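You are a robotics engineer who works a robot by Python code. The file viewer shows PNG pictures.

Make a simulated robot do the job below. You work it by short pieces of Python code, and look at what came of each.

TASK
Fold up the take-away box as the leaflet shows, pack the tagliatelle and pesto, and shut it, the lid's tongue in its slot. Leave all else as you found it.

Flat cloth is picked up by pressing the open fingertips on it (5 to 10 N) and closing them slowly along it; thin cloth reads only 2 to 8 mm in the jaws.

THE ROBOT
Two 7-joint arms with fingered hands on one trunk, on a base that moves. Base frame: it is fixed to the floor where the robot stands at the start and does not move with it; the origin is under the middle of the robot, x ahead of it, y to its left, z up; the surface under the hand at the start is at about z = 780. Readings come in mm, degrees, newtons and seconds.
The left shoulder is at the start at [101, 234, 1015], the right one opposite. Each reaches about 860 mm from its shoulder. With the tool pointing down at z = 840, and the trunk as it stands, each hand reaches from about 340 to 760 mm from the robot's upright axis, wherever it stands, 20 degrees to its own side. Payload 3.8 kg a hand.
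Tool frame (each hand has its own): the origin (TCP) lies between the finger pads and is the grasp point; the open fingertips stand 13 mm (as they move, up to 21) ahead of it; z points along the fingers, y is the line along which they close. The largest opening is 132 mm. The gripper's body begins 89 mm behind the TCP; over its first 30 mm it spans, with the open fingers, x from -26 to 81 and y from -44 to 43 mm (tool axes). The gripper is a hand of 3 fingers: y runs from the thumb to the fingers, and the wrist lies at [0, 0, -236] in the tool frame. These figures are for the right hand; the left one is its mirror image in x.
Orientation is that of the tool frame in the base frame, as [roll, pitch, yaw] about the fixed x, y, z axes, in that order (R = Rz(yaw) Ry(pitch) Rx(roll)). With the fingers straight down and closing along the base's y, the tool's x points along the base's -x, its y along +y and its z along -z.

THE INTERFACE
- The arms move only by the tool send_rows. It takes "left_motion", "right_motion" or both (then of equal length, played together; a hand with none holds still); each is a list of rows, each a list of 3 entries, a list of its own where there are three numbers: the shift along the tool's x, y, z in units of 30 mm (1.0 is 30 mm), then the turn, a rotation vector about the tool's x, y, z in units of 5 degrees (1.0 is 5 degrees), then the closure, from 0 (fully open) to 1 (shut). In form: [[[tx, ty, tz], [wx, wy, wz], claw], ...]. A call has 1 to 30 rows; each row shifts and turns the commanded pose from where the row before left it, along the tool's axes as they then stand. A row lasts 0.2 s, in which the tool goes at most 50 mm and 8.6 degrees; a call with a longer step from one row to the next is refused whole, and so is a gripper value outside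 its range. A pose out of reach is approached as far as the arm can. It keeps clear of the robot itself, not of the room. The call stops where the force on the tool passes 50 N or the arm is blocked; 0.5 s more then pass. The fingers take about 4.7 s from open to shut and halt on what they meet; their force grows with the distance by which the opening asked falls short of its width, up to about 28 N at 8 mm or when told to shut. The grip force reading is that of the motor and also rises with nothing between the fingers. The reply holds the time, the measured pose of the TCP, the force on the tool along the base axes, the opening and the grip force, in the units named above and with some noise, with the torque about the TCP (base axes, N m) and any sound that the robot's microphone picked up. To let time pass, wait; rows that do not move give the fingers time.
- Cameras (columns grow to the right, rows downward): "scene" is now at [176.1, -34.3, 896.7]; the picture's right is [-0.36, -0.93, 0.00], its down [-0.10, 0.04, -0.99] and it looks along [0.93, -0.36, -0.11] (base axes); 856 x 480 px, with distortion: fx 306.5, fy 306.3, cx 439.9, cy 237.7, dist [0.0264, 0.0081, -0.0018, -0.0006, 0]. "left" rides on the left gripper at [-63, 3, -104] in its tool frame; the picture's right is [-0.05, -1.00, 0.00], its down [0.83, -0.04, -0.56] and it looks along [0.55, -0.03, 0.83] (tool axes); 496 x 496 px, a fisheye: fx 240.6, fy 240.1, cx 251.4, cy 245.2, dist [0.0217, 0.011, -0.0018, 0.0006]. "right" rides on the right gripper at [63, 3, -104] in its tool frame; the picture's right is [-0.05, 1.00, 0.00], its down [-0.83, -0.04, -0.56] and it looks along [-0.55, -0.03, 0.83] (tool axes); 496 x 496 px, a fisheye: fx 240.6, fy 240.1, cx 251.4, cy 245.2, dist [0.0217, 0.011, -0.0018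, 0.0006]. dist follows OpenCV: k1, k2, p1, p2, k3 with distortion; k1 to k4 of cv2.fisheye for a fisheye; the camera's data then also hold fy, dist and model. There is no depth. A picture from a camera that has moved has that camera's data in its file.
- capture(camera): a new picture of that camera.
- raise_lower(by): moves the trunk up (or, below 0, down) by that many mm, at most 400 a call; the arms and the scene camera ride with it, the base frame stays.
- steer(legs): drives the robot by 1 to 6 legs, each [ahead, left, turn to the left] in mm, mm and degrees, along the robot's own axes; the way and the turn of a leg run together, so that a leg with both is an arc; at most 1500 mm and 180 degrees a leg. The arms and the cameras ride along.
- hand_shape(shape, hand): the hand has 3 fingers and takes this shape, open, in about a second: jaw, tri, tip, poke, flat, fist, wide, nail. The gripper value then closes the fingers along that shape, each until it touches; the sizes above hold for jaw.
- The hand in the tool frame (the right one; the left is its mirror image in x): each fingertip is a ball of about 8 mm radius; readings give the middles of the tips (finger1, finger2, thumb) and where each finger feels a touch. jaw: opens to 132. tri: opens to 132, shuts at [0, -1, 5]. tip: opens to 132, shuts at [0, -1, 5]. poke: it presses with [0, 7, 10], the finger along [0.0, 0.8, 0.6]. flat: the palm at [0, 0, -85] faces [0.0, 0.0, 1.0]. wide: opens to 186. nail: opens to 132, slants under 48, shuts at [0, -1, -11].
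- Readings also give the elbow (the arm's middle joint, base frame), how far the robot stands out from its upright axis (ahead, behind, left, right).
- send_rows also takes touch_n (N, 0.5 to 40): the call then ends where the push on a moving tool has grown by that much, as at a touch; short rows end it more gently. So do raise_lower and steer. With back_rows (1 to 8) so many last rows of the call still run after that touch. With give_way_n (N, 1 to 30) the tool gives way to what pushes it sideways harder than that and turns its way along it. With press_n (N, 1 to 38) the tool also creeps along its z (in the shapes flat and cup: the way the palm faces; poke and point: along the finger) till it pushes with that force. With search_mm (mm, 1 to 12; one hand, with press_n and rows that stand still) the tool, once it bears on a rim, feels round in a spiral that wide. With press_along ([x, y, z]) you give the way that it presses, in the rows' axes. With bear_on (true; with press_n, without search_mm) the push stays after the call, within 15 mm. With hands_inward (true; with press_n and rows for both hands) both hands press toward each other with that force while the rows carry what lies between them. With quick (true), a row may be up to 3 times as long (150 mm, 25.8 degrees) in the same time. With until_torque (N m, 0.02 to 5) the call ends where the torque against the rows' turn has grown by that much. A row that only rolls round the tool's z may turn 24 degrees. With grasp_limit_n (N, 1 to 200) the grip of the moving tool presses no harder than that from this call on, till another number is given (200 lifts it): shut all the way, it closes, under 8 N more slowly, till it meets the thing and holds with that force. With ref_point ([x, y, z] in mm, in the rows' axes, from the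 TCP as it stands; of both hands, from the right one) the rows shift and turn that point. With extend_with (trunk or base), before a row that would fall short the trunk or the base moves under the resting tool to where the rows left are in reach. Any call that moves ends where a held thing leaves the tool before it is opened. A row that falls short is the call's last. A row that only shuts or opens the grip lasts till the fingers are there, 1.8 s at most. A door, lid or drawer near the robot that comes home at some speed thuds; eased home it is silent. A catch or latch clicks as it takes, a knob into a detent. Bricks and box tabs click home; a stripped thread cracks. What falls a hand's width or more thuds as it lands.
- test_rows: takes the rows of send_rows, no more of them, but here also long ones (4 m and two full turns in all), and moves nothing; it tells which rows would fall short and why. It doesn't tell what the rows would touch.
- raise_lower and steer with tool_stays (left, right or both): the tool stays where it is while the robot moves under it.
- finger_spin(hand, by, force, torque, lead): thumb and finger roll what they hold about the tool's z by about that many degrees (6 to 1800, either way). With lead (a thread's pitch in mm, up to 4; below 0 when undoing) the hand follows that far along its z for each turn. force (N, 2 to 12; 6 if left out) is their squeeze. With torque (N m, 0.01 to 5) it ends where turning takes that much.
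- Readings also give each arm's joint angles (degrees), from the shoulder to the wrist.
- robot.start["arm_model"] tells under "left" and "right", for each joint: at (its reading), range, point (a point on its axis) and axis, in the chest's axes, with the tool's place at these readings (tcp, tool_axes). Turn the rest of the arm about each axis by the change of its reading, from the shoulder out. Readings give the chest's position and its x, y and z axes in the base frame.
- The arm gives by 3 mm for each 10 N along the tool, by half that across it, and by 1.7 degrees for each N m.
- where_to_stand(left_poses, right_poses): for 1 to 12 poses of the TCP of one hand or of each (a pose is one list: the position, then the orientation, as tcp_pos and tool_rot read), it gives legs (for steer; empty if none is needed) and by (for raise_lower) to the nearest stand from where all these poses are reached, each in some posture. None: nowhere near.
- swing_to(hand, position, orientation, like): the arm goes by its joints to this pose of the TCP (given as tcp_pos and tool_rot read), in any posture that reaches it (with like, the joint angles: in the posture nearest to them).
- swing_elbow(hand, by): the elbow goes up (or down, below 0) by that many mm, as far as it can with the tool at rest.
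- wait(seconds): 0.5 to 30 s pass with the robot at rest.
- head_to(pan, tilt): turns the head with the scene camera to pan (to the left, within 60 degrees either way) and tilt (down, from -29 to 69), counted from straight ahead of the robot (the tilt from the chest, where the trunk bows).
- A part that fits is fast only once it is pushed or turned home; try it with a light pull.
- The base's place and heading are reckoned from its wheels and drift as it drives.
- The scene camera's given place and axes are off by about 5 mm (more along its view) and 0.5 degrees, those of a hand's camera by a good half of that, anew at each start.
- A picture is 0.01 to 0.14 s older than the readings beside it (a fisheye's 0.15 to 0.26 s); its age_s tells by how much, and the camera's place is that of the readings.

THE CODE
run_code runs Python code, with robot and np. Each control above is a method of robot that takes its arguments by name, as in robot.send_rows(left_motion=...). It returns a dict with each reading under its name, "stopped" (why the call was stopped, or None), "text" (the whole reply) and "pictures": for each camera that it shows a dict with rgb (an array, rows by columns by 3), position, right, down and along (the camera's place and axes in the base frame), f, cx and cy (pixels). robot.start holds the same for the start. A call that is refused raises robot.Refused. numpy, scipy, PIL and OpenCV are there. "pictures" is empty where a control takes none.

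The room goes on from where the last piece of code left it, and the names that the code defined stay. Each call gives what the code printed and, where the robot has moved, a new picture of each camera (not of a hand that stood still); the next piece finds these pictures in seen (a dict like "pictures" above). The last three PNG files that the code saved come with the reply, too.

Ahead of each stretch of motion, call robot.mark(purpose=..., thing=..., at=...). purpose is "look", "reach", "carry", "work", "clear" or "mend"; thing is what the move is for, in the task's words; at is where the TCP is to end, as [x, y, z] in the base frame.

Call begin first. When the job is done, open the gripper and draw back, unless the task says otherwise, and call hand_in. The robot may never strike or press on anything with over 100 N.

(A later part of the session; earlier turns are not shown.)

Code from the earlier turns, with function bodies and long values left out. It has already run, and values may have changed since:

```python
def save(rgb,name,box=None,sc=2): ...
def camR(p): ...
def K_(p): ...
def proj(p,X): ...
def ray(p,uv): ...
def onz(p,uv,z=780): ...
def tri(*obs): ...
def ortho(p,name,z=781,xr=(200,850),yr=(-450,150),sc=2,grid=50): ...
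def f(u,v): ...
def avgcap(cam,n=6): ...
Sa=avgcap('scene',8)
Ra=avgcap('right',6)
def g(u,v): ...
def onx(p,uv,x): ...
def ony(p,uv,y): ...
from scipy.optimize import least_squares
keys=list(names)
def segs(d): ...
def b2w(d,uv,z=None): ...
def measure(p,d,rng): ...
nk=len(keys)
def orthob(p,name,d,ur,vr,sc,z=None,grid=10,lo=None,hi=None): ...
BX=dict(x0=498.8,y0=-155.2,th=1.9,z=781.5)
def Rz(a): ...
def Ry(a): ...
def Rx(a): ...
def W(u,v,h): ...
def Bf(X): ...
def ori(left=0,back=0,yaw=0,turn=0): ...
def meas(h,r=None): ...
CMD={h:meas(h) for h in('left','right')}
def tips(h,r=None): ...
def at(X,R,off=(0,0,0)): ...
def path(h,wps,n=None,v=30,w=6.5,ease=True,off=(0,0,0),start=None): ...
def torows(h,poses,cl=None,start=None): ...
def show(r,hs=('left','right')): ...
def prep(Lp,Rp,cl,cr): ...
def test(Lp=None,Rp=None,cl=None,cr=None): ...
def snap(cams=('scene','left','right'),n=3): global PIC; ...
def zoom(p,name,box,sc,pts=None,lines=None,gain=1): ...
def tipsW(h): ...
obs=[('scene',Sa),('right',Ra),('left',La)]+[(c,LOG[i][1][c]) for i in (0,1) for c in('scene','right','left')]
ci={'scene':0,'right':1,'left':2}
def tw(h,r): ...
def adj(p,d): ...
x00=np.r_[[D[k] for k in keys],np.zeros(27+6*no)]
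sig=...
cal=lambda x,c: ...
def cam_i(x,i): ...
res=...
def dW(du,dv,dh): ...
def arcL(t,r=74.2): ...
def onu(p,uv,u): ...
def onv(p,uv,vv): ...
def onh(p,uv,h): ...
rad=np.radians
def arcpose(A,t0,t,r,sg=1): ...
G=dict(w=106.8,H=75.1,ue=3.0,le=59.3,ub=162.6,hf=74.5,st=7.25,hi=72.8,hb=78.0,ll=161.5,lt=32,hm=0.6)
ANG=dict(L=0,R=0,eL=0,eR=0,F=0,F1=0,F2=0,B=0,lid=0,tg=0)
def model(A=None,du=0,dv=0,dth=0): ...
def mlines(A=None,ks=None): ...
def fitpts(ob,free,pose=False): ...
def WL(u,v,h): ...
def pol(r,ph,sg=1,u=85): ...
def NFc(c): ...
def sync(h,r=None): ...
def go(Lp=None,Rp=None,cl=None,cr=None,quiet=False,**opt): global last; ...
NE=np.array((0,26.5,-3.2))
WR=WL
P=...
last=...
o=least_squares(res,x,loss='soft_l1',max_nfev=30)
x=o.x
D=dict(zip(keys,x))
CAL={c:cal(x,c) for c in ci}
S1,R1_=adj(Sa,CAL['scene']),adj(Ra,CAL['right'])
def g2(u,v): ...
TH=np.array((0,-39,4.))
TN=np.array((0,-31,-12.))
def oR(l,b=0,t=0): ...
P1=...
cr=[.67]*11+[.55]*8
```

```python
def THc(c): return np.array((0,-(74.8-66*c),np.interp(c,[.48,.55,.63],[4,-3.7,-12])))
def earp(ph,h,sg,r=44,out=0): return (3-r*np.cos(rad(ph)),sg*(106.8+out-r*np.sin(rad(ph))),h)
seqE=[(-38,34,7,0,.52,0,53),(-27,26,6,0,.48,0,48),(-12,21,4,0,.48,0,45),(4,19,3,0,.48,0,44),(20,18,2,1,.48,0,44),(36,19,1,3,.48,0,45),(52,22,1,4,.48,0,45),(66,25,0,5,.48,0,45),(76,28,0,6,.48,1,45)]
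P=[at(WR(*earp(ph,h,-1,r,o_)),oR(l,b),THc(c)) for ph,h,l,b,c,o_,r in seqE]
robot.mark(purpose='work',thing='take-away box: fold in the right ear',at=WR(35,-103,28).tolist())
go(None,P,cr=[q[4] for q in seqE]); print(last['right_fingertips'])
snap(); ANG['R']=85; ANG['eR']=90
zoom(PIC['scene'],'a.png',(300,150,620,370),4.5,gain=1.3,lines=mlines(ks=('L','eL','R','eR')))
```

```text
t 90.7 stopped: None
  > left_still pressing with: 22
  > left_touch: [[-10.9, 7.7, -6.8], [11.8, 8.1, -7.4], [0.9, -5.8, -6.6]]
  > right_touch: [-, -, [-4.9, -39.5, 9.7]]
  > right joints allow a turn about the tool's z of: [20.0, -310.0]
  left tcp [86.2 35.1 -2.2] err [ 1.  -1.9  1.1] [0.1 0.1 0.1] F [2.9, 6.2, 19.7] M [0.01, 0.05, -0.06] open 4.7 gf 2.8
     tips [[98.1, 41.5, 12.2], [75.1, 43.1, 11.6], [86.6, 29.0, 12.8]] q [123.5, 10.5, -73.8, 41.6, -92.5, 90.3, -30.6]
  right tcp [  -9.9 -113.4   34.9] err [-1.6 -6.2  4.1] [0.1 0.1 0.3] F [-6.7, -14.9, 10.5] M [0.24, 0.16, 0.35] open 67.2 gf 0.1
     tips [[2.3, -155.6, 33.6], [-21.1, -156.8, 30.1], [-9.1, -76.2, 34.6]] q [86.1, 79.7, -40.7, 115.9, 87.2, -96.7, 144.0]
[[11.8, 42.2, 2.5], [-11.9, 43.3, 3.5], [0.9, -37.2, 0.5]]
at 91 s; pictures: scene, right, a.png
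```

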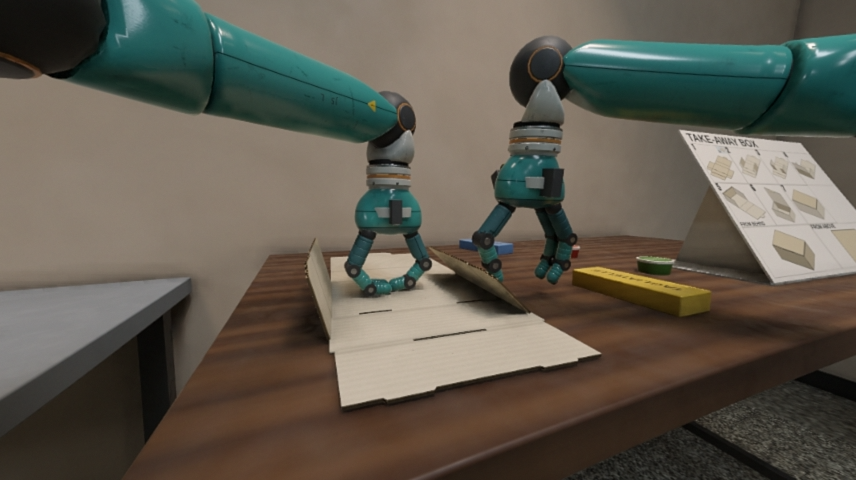

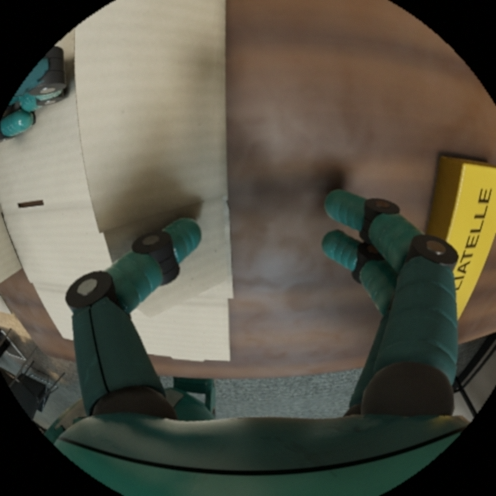

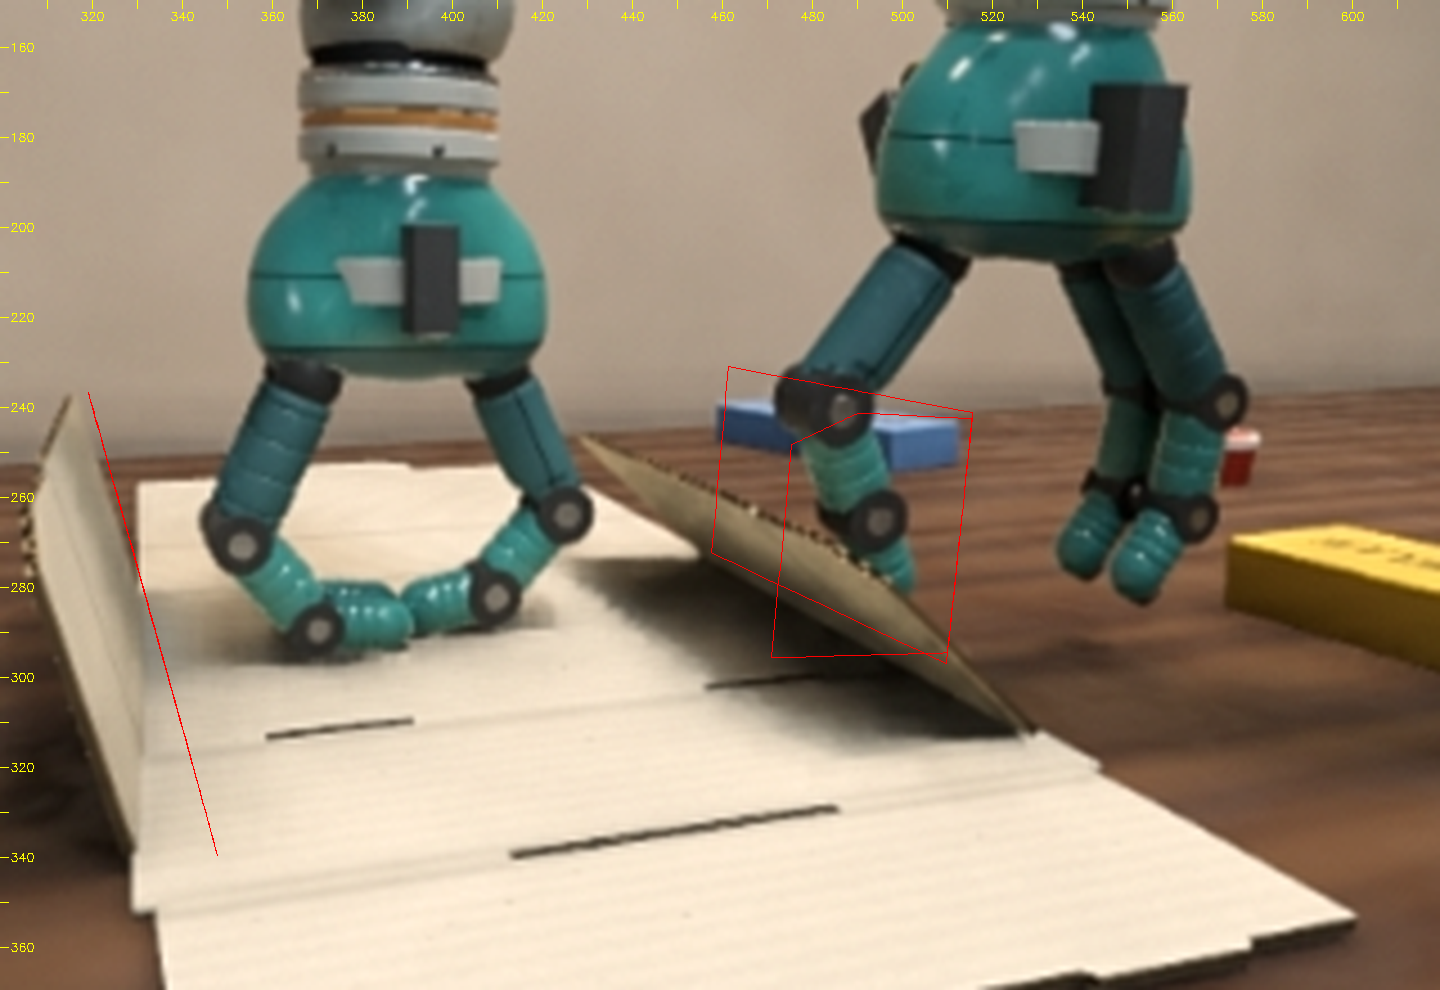

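```python
c=.48
P=path('right',[at(WR(-22,-92,42),oR(2,3),THc(c)),at(WR(-36,-120,42),oR(5,0),THc(c)),at(WR(-42,-138,34),oR(6,0),THc(c))],n=7)
robot.mark(purpose='mend',thing='take-away box: let the right wall come back up',at=P[-1][0].tolist())
go(None,P)
snap(); ANG['R']=77.5; ANG['eR']=0
zoom(PIC['scene'],'a.png',(300,220,620,420),4.5,gain=1.3)
zoom(PIC['left'],'b.png',(0,0,496,420),3)
```

```text
t 92.6 stopped: None
  > left_still pressing with: 22
  > left_touch: [[-11.2, 7.1, -6.5], [12.4, 8.3, -7.1], [0.4, -6.9, -7.3]]
  > right joints allow a turn about the tool's z of: [40.0, -300.0]
  left tcp [86.2 35.2 -2.3] err [ 1.  -1.8  1. ] [-0.   0.2  0. ] F [-1.0, 4.0, 22.5] M [0.04, 0.01, -0.02] open 4.7 gf 2.6
     tips [[98.1, 41.6, 12.1], [75.1, 43.2, 11.5], [86.7, 28.1, 12.6]] q [123.6, 10.5, -73.8, 41.7, -92.4, 90.3, -30.5]
  right tcp [ -40.9 -181.6   30. ] err [ 1.1 -0.3 -2.3] [ 0.3 -0.2 -0.3] F [-0.4, -0.3, -0.5] M [0.03, -0.01, -0.01] open 67.9 gf 0.0
     tips [[-29.3, -223.3, 22.9], [-53.0, -224.2, 21.7], [-40.5, -137.4, 32.4]] q [73.9, 93.9, -35.0, 111.8, 100.6, -88.4, 128.5]
at 93 s; pictures: scene, right, a.png, b.png
```

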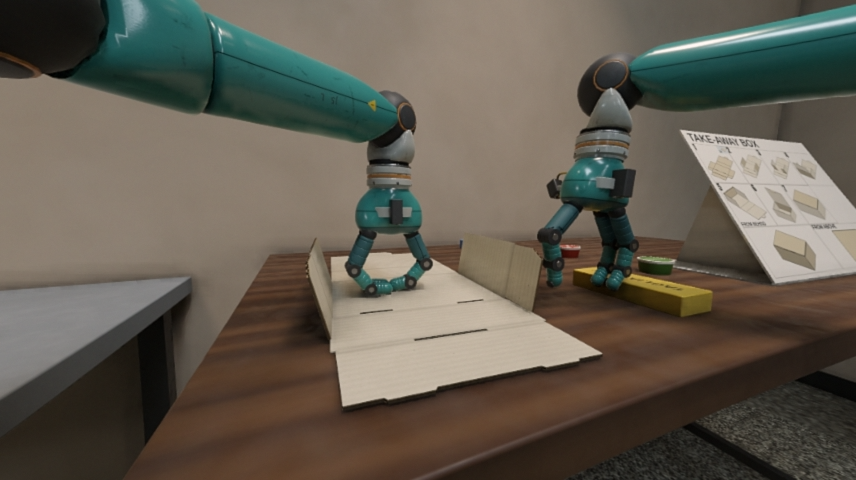

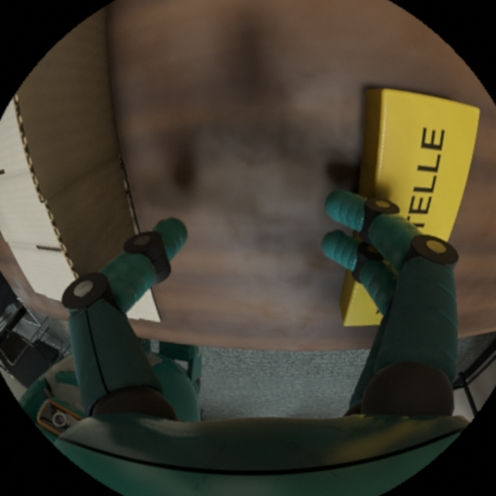

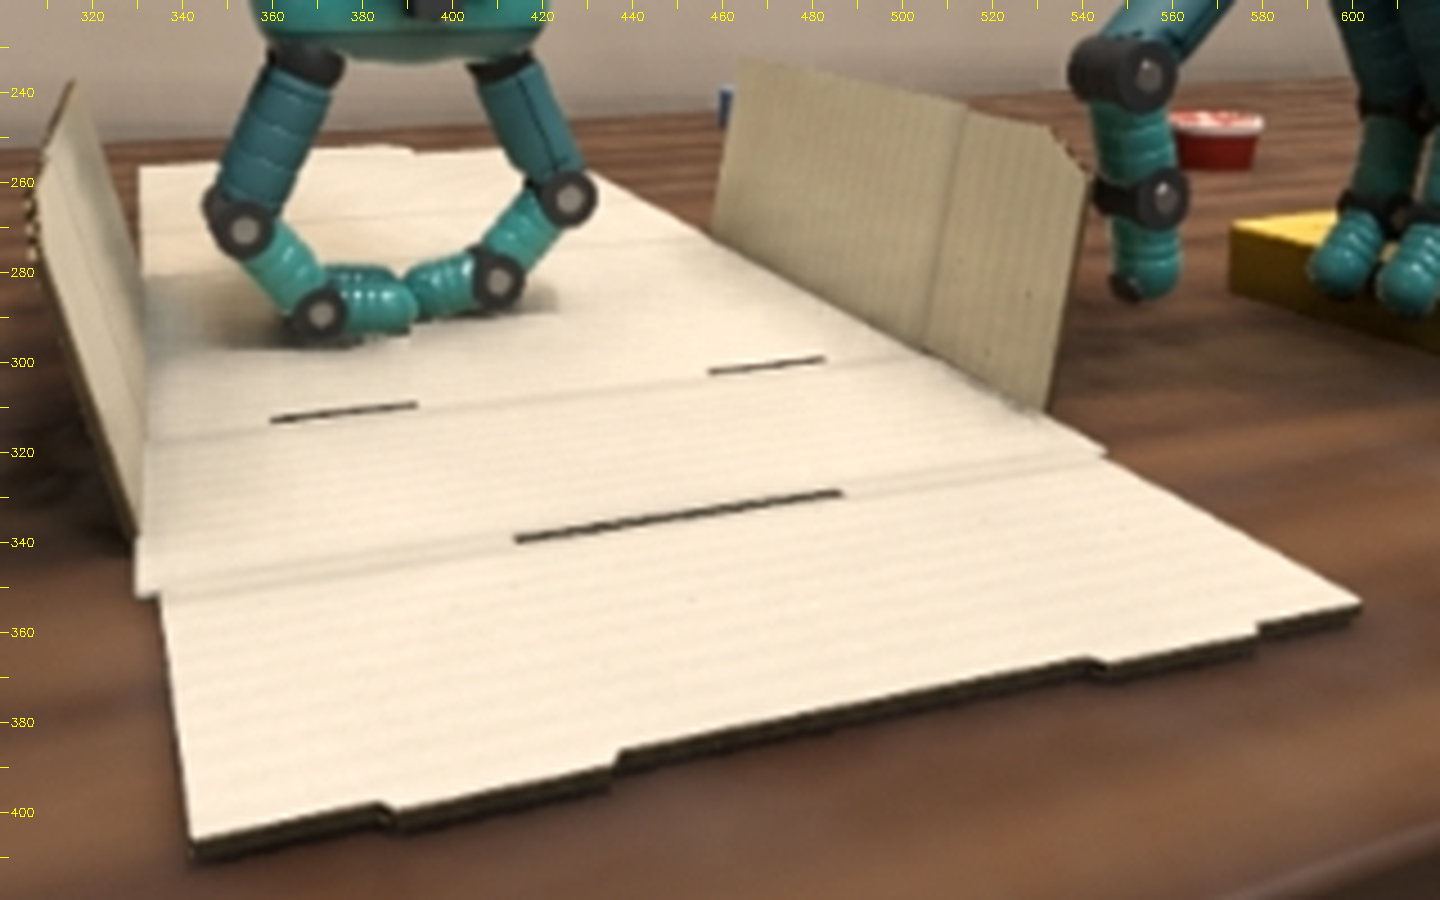

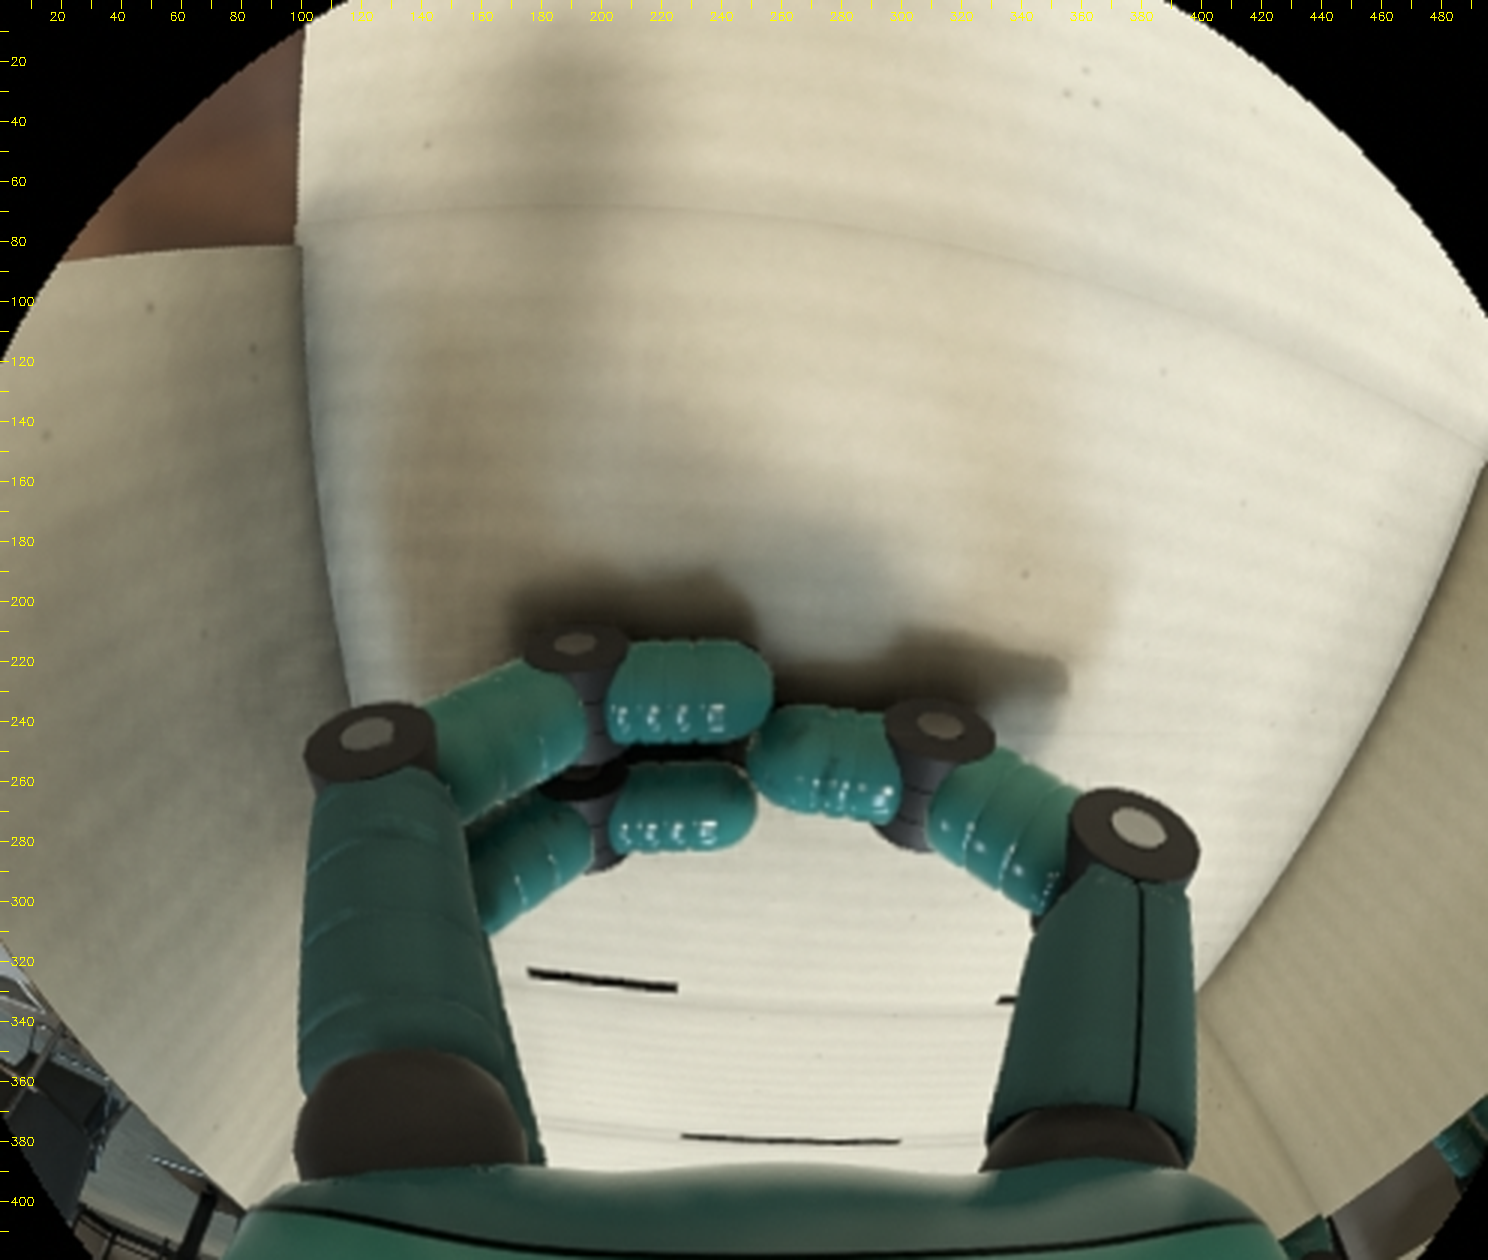

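```python
def fitpose(ob,apply=True):
    def res(x): return np.concatenate([proj(PIC[c],W(*(Rz(x[2])@np.array(X,float)+[x[0],x[1],0])))[0]-uv for c,X,uv in ob])
    o=least_squares(res,np.zeros(3)); print('shift',o.x,'res',o.fun.round(1))
    if apply:
        O=W(o.x[0],o.x[1],0); BX.update(x0=float(O[0]),y0=float(O[1]),th=float(BX['th']+o.x[2])); print(BX)
fitpose([('scene',(-154.5,101.2,2.4),(341.7,406.3)),('scene',(-154.5,-101.2,2.4),(602,353)),('scene',(-78,36.7,2.4),(413.7,339.5)),('scene',(-78,-36.7,2.4),(486.7,329)),
 ('scene',(6.8,77.3,2.4),(359.5,312.8)),('scene',(6.8,40.3,2.4),(392,309.3)),('scene',(6.8,-40.3,2.4),(456.7,302.3)),('scene',(6.8,-77.3,2.4),(482.5,299)),('scene',(401.5,107,2.4),(330.3,256.5))])
fitpts([('scene','R',2,(464.5,232)),('scene','R',1,(514.3,242.5)),('scene','eR',3,(541,259)),('scene','L',2,(315.7,237))],['L','R','eR'])
print(tips('left'),tips('right'))
def FIc(c): return np.array((0,(74.3-66*c),np.interp(c,[.48,.55,.63],[4.8,-3,-11.1])))
CMD['left']=meas('left'); sync('left')
cs=np.r_[.97,np.linspace(.93,.2,18),.2]; n=len(cs)
f0=Bf(CMD['left'][0]+CMD['left'][1]@FIc(.97)); print(f0)
tt=np.clip((np.arange(n))/(n-2),0,1)
PL=[at(WL(f0[0]+(105-f0[0])*t,f0[1]+(14-f0[1])*t,15 if i<n-1 else 12),ori(left=24*t),FIc(c)) for i,(t,c) in enumerate(zip(tt,cs))]
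print(Bf(PL[-1][0]+PL[-1][1]@THc(.2)))
test(PL,None,list(cs));
```

```text
shift [ 3.69 11.45 -3.18] res [ 0.5  0.9 -0.6  1.4  0.3 -0.8 -0.6 -0.8 -0.1 -0.3  0.3 -0.4 -0.4 -0.5  0.3 -0.1  0.1 -0.2]
{'x0': 505.420085854914, 'y0': -144.83396982667935, 'th': -1.3306718633329266, 'z': 782.4}
{'L': 74.9, 'R': 80.4, 'eR': 1.9} [-0.  -0.6  0.1 -0.5  0.1 -0.6 -0.2 -0.7]
[[92.6  35.34 12.07]
 [69.55 35.68 11.46]
 [81.95 21.24 12.59]] [[ -19.93 -236.24   22.93]
 [ -43.55 -238.39   21.73]
 [ -35.89 -151.05   32.37]]
[80.61 37.98  2.07]
[105.   -97.77  61.44]
every row is in reach
left fingertips at the last pose, as now bent (base frame): [[622.0, -174.0, 824.0], [598.0, -173.0, 824.0], [610.0, -187.0, 831.0]]
at 93 s; pictures: scene
```

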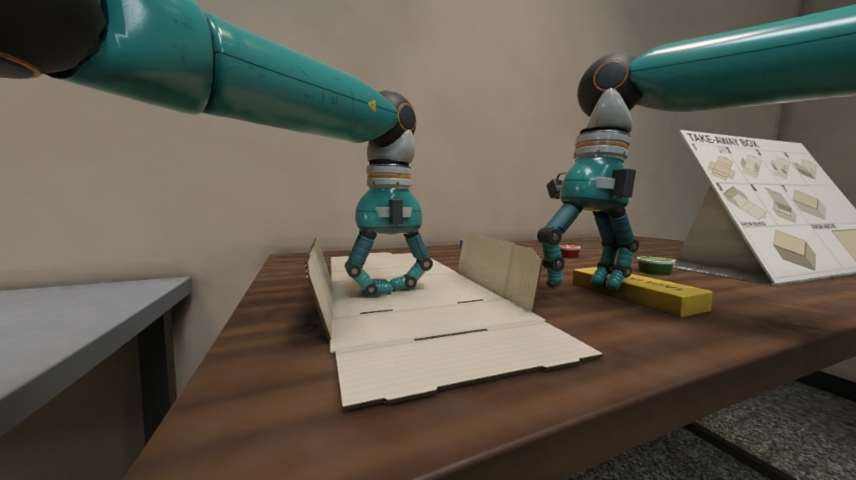

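```python
hh=np.r_[14,18,[21]*(n-5),18,15,12.5]
PL=[at(WL(f0[0]+(105-f0[0])*t,f0[1]+(10-f0[1])*t,h),ori(left=24*t),FIc(c)) for h,t,c in zip(hh,tt,cs)]
PR=path('right',[at(WR(-41,-138,30),oR(6),THc(.48))],n=n)
robot.mark(purpose='work',thing='take-away box: hold the floor and prop the right wall',at=PL[-1][0].tolist())
go(PL,PR,cl=list(cs),quiet=True)
go([CMD['left']]*6,press_n=20,bear_on=True,press_along=(CMD['left'][1].T@[0,0,-1]).tolist()); print(last['left_fingertips'])
snap(); ANG.update(L=75,R=80,eR=2)
zoom(PIC['scene'],'a.png',(300,150,620,370),4.5,gain=1.3,lines=mlines(ks=('L','eL','R','eR')))
```

```text
t 98.5 stopped: None
  > left_mean force: [-1.98, -0.8, 18.68]
  > left_still pressing with: 20
  > left_touch: [[-11.8, 63.8, 14.1], [10.9, 63.9, 14.4], -]
  > right_mean force: [-0.09, -0.09, 0.06]
  > left joints allow a turn about the tool's z of: [130.0, -210.0]
  left tcp [103.3 -42.3  40.5] err [-0.4  0.9  5.8] [0. 0. 0.] F [-2.7, -1.5, 21.3] M [1.01, 0.03, 0.13] open 104.9 gf 0.2
     tips [[115.2, 11.0, 12.0], [91.3, 10.6, 11.4], [103.1, -100.9, 61.1]] q [123.6, 9.2, -63.6, 34.0, -85.9, 78.3, -41.4]
  right tcp [ -41.5 -180.8   26.2] err [-0.5  0.5 -2.1] [ 0.3 -0.3 -0.1] F [0.0, -0.1, -0.7] M [-0.02, 0.02, -0.01] open 67.9 gf 0.1
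     tips [[-29.7, -222.5, 19.1], [-53.4, -223.4, 17.9], [-41.4, -136.6, 28.6]] q [74.1, 93.2, -35.1, 114.9, 99.7, -87.8, 135.0]
[[-12.0, 60.1, 5.7], [11.9, 60.0, 6.5], [0.3, -62.0, 3.6]]
at 99 s; pictures: scene, right, left, a.png
```

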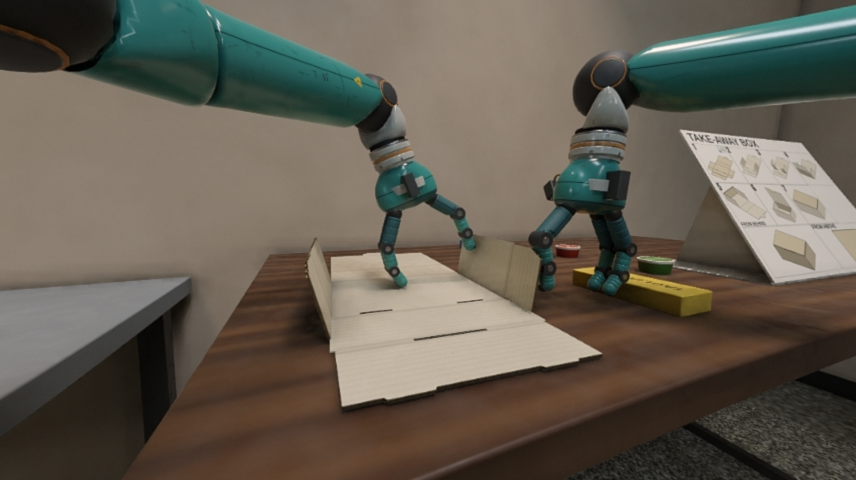

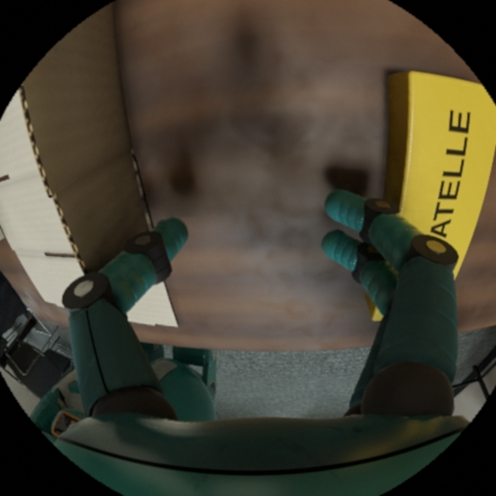

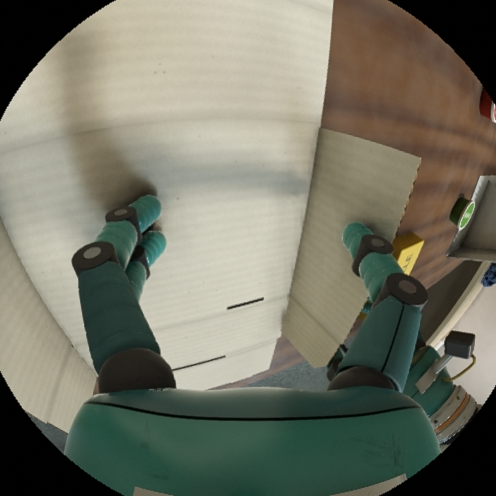

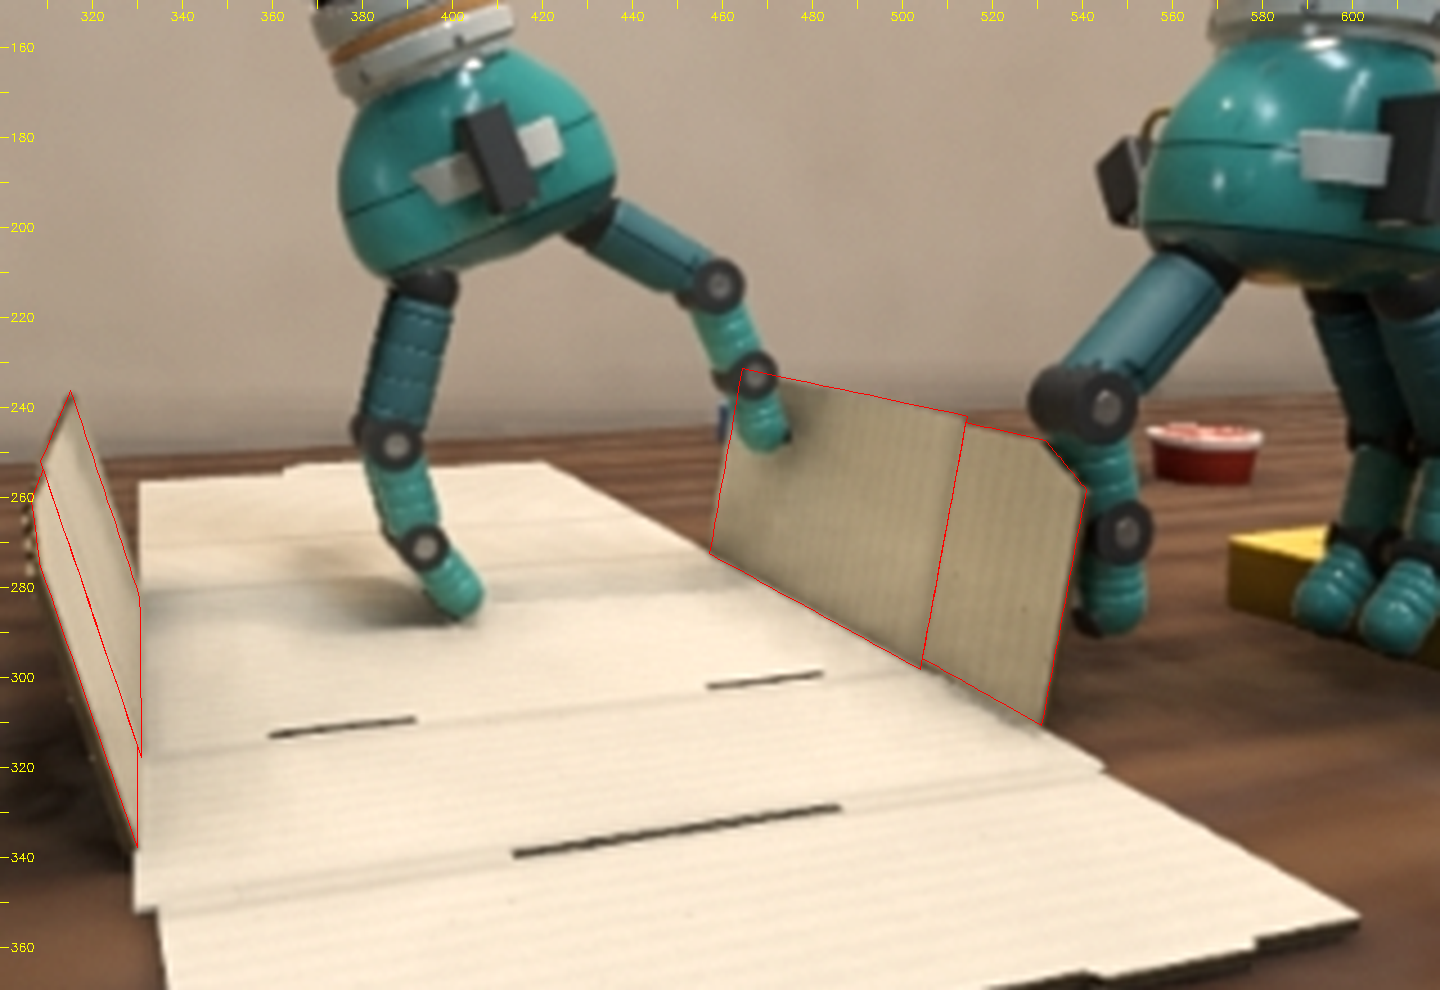

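```python
seqE=[(-27,30,6,0,.48,2,48),(-14,30,5,0,.48,2,46),(2,30,5,0,.48,2,45),(18,31,4,1,.48,2,45),(34,32,3,3,.48,2,45),(50,33,2,4,.48,2,45),(65,34,1,5,.48,2,45),(76,35,0,6,.48,2,45)]
P=[at(WR(*earp(ph,h,-1,r,o_)),oR(l,b),THc(c)) for ph,h,l,b,c,o_,r in seqE]
robot.mark(purpose='work',thing='take-away box: fold in the right ear',at=WR(35,-103,28).tolist())
go(None,P,touch_n=11); print(last['right_fingertips'])
snap(); ANG['R']=85; ANG['eR']=90
zoom(PIC['scene'],'a.png',(300,150,620,370),4.5,gain=1.3,lines=mlines(ks=('L','eL','R','eR')))
```

```text
t 102.6 stopped: None
  > left_still pressing with: 20
  > left_touch: [[-10.9, 64.7, 12.7], [11.9, 64.7, 13.1], -]
  > right_touch: [-, -, [8.3, -42.4, 2.9]]
  > right joints allow a turn about the tool's z of: [20.0, -320.0]
  left tcp [102.9 -45.   40.6] err [-0.8 -1.8  5.9] [-0.2 -0.2 -0.2] F [1.4, -3.3, 19.3] M [0.94, 0.04, -0.02] open 106.2 gf 0.1
     tips [[115.1, 10.0, 13.0], [90.3, 8.9, 11.6], [102.3, -103.5, 61.4]] q [123.8, 9.4, -63.4, 34.6, -85.8, 78.3, -41.3]
  right tcp [  -8.1 -107.7   37.7] err [ 0.2  0.6 -0.1] [ 0.2 -0.  -0.1] F [-0.7, -0.6, -0.2] M [0.01, 0.01, 0.03] open 67.9 gf 0.1
     tips [[3.8, -149.9, 36.3], [-19.7, -150.9, 32.8], [-7.7, -65.9, 36.4]] q [89.0, 78.0, -42.3, 116.7, 87.3, -97.7, 150.3]
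[[11.8, 42.2, 2.5], [-11.9, 43.3, 3.5], [0.2, -41.8, 1.5]]
at 103 s; pictures: scene, right, a.png
```

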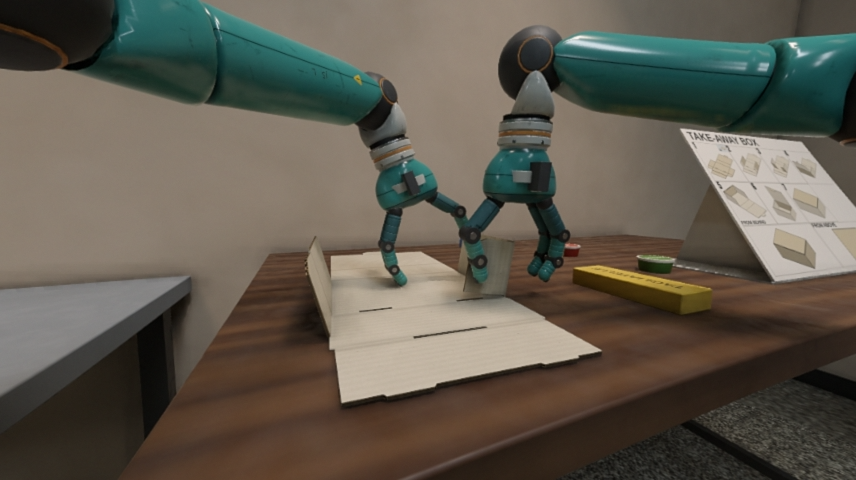

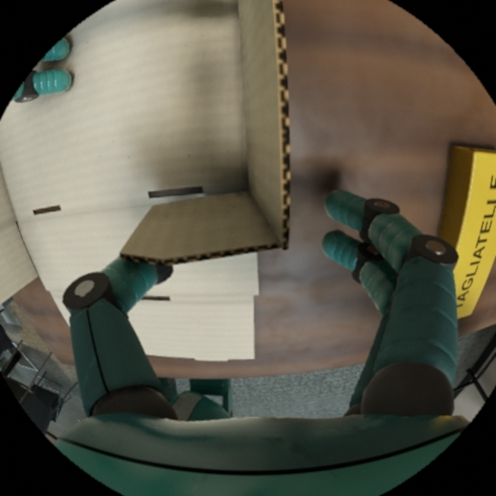

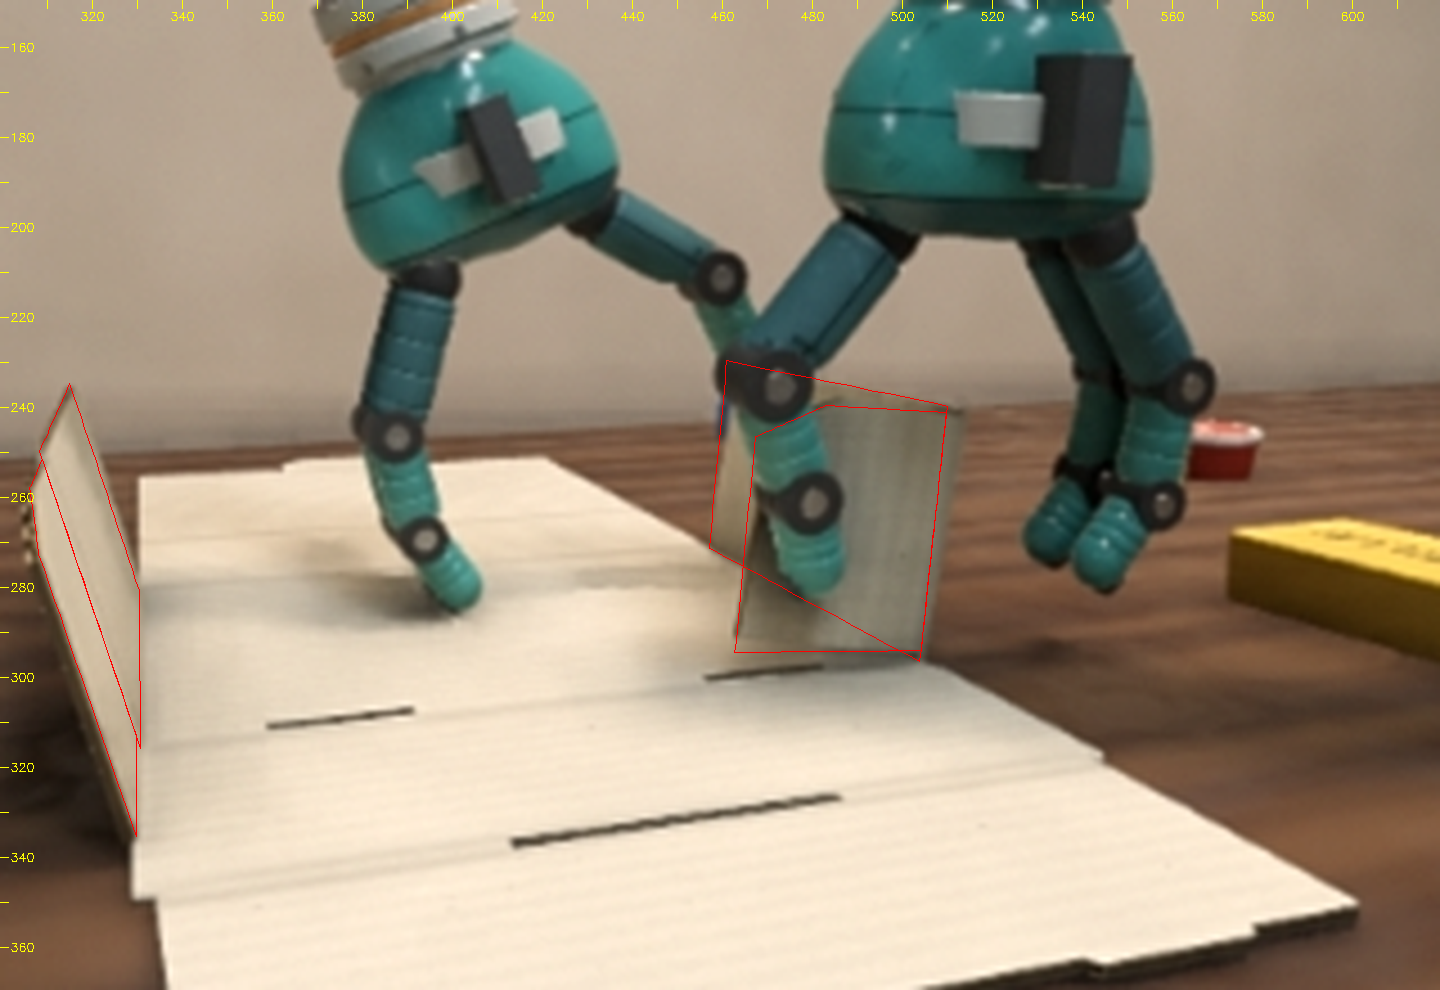

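```python
seqE=[(84,36,0,6,.51,3,45),(94,37,0,6,.55,3,45),(103,38,0,5,.59,4,44),(111,39,0,5,.63,4,44),(118,40,0,4,.67,5,44),(123,40,0,4,.71,5,44),(127,40,0,4,.75,5,44),(131,40,0,4,.78,5.5,44),(134,40,0,4,.81,5.5,44)]
P=[at(WR(*earp(ph,h,-1,r,o_)),oR(l,b),THc(c)) for ph,h,l,b,c,o_,r in seqE]
go(None,P+[P[-1]]*4,cr=[q[4] for q in seqE],grasp_limit_n=9); print(last['right_fingertips'])
snap(); ANG['R']=82; ANG['eR']=148
zoom(PIC['right'],'a.png',(60,60,460,400),3,lines=mlines(ks=('R','eR')))
```

```text
t 105.3 stopped: None
  > left_mean force: [-0.53, -2.87, 20.33]
  > left_still pressing with: 20
  > left_touch: [[-11.4, 65.2, 13.0], [11.7, 63.8, 13.0], -]
  > right_mean force: [-0.92, 0.71, 0.32]
  > right_touch: [-, -, [4.6, -26.7, 1.6]]
  > right joints allow a turn about the tool's z of: [30.0, -310.0]
  left tcp [102.9 -44.6  40.6] err [-0.7 -1.4  5.9] [-0.1 -0.2 -0.1] F [0.6, -3.1, 20.2] M [0.96, -0.05, 0.02] open 106.1 gf 0.0
     tips [[115.1, 10.5, 13.1], [90.3, 9.4, 11.7], [102.5, -103.1, 61.3]] q [123.8, 9.5, -63.5, 34.8, -85.9, 78.3, -41.1]
  right tcp [  34.1 -102.5   26.9] err [-0.3 -0.5  0.1] [ 0.6 -0.3  0.1] F [-1.3, 0.6, 0.7] M [-0.03, -0.01, 0.0] open 66.5 gf 8.9
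     tips [[46.1, -136.9, 25.3], [21.5, -136.2, 24.0], [33.0, -70.3, 28.3]] q [91.7, 71.6, -44.9, 105.3, 84.7, -99.1, 144.5]
[[11.9, 34.4, 2.1], [-12.8, 33.7, 1.6], [-0.9, -32.2, -1.1]]
at 106 s; pictures: scene, right, a.png
```

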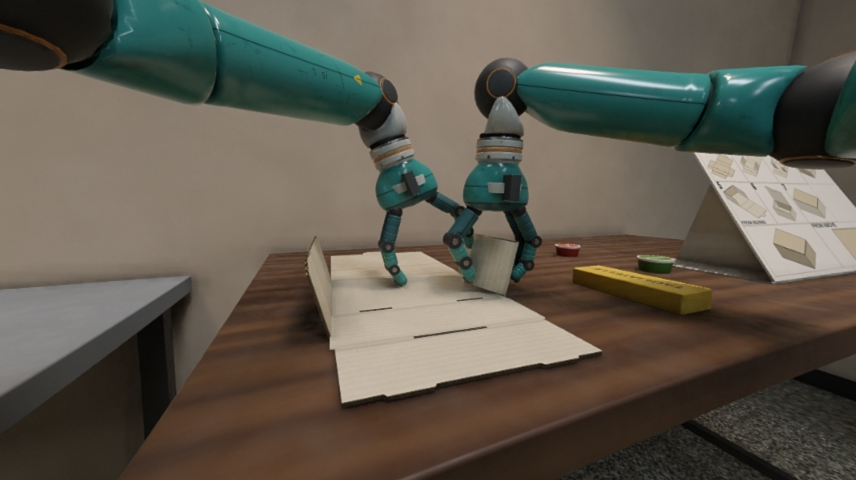

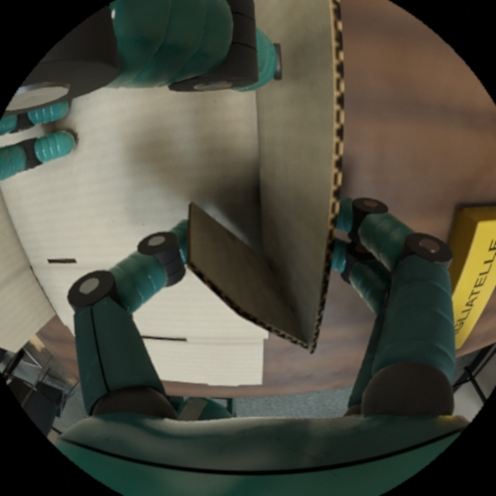

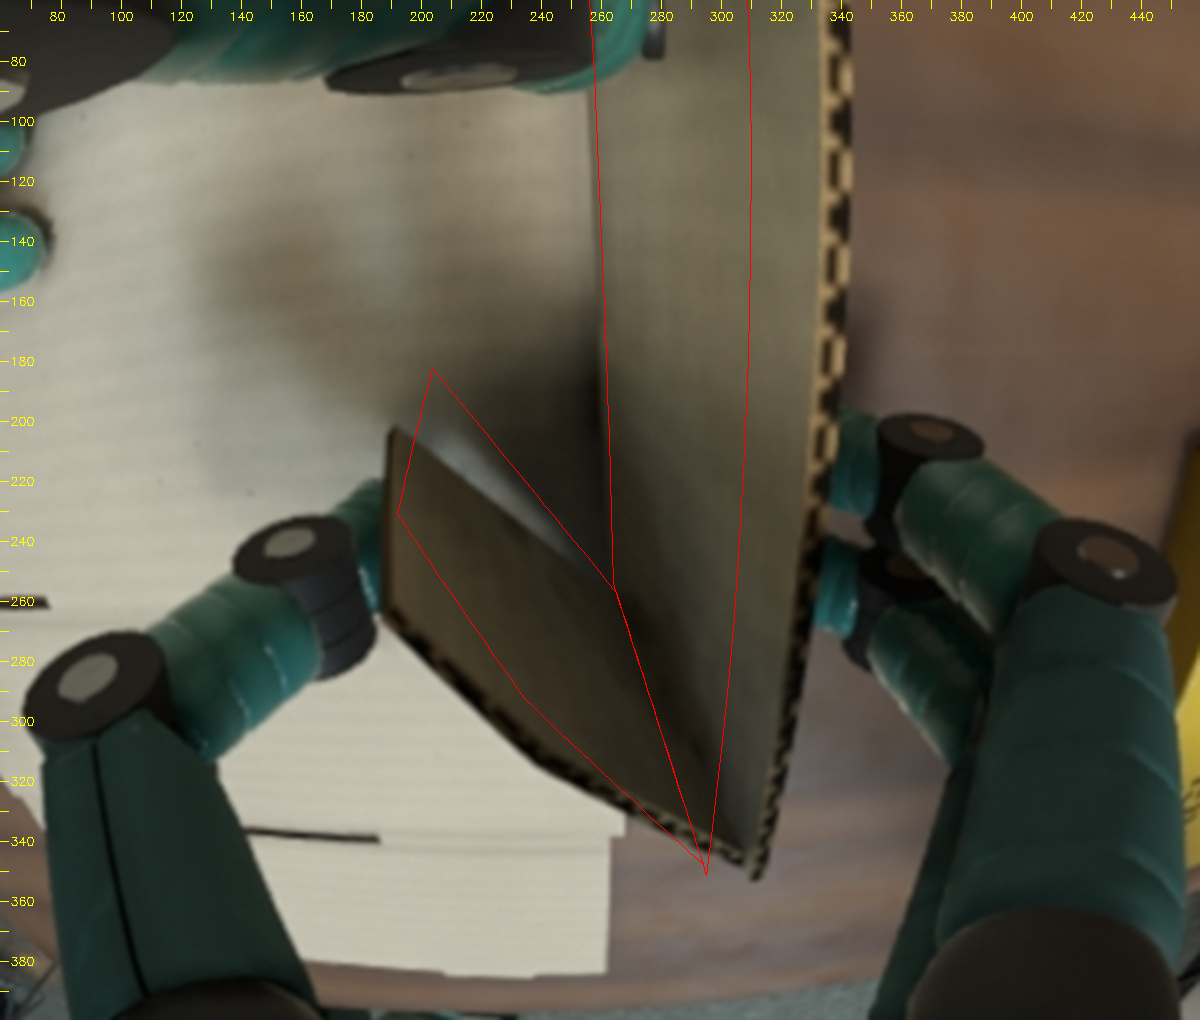

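```python
fitpts([('right','R',1,(311,351)),('right','eR',4,(191.5,202)),('right','eR',3,(188,265)),('right','eR',2,(240,314))],['R','eR'])
a=CMD['right']
go(None,[(a[0]+dW(.3*i,-.6*i,0),a[1]) for i in range(1,6)]+[(a[0]+dW(1.5,-3,0),a[1])]*2,cr=.78,grasp_limit_n=16); print(last['right_fingertips'])
snap(); ANG['R']=77; ANG['eR']=148
zoom(PIC['right'],'a.png',(60,60,460,400),3,lines=mlines(ks=('R','eR')))
```

```text
{'R': 75.8, 'eR': 135.1} [ 3.3 -4.2 -4.9 -0.3 -3.3 -2.5  0.4 -3.7]
t 114.0 stopped: None
  > left_mean force: [-0.07, -3.07, 19.67]
  > left_still pressing with: 20
  > left_touch: [[-11.0, 65.7, 13.2], [11.4, 65.1, 13.1], -]
  > right_mean force: [-0.17, 0.93, 0.19]
  > right_touch: [-, -, [4.0, -19.1, -1.1]]
  > right joints allow a turn about the tool's z of: [30.0, -310.0]
  left tcp [102.8 -44.   39.6] err [-0.9 -0.8  4.9] [-0.1 -0.2 -0.1] F [0.6, -2.7, 19.5] M [0.99, 0.0, 0.01] open 105.3 gf 0.0
     tips [[114.9, 11.0, 12.1], [90.1, 10.0, 10.7], [102.4, -102.5, 60.3]] q [123.7, 9.5, -63.5, 34.8, -85.9, 78.3, -41.1]
  right tcp [  36.1 -104.6   25.8] err [ 0.2  0.4 -1. ] [ 0.6 -0.2  0.1] F [-1.1, 0.6, 0.2] M [0.01, 0.03, 0.04] open 65.6 gf 15.5
     tips [[47.9, -132.7, 26.7], [24.4, -132.4, 24.7], [36.0, -80.1, 29.6]] q [91.6, 71.7, -44.9, 104.8, 84.6, -99.0, 143.8]
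[[11.8, 28.1, -0.3], [-11.8, 27.8, -0.1], [0.2, -24.5, -3.5]]
at 114 s; pictures: scene, a.png
```

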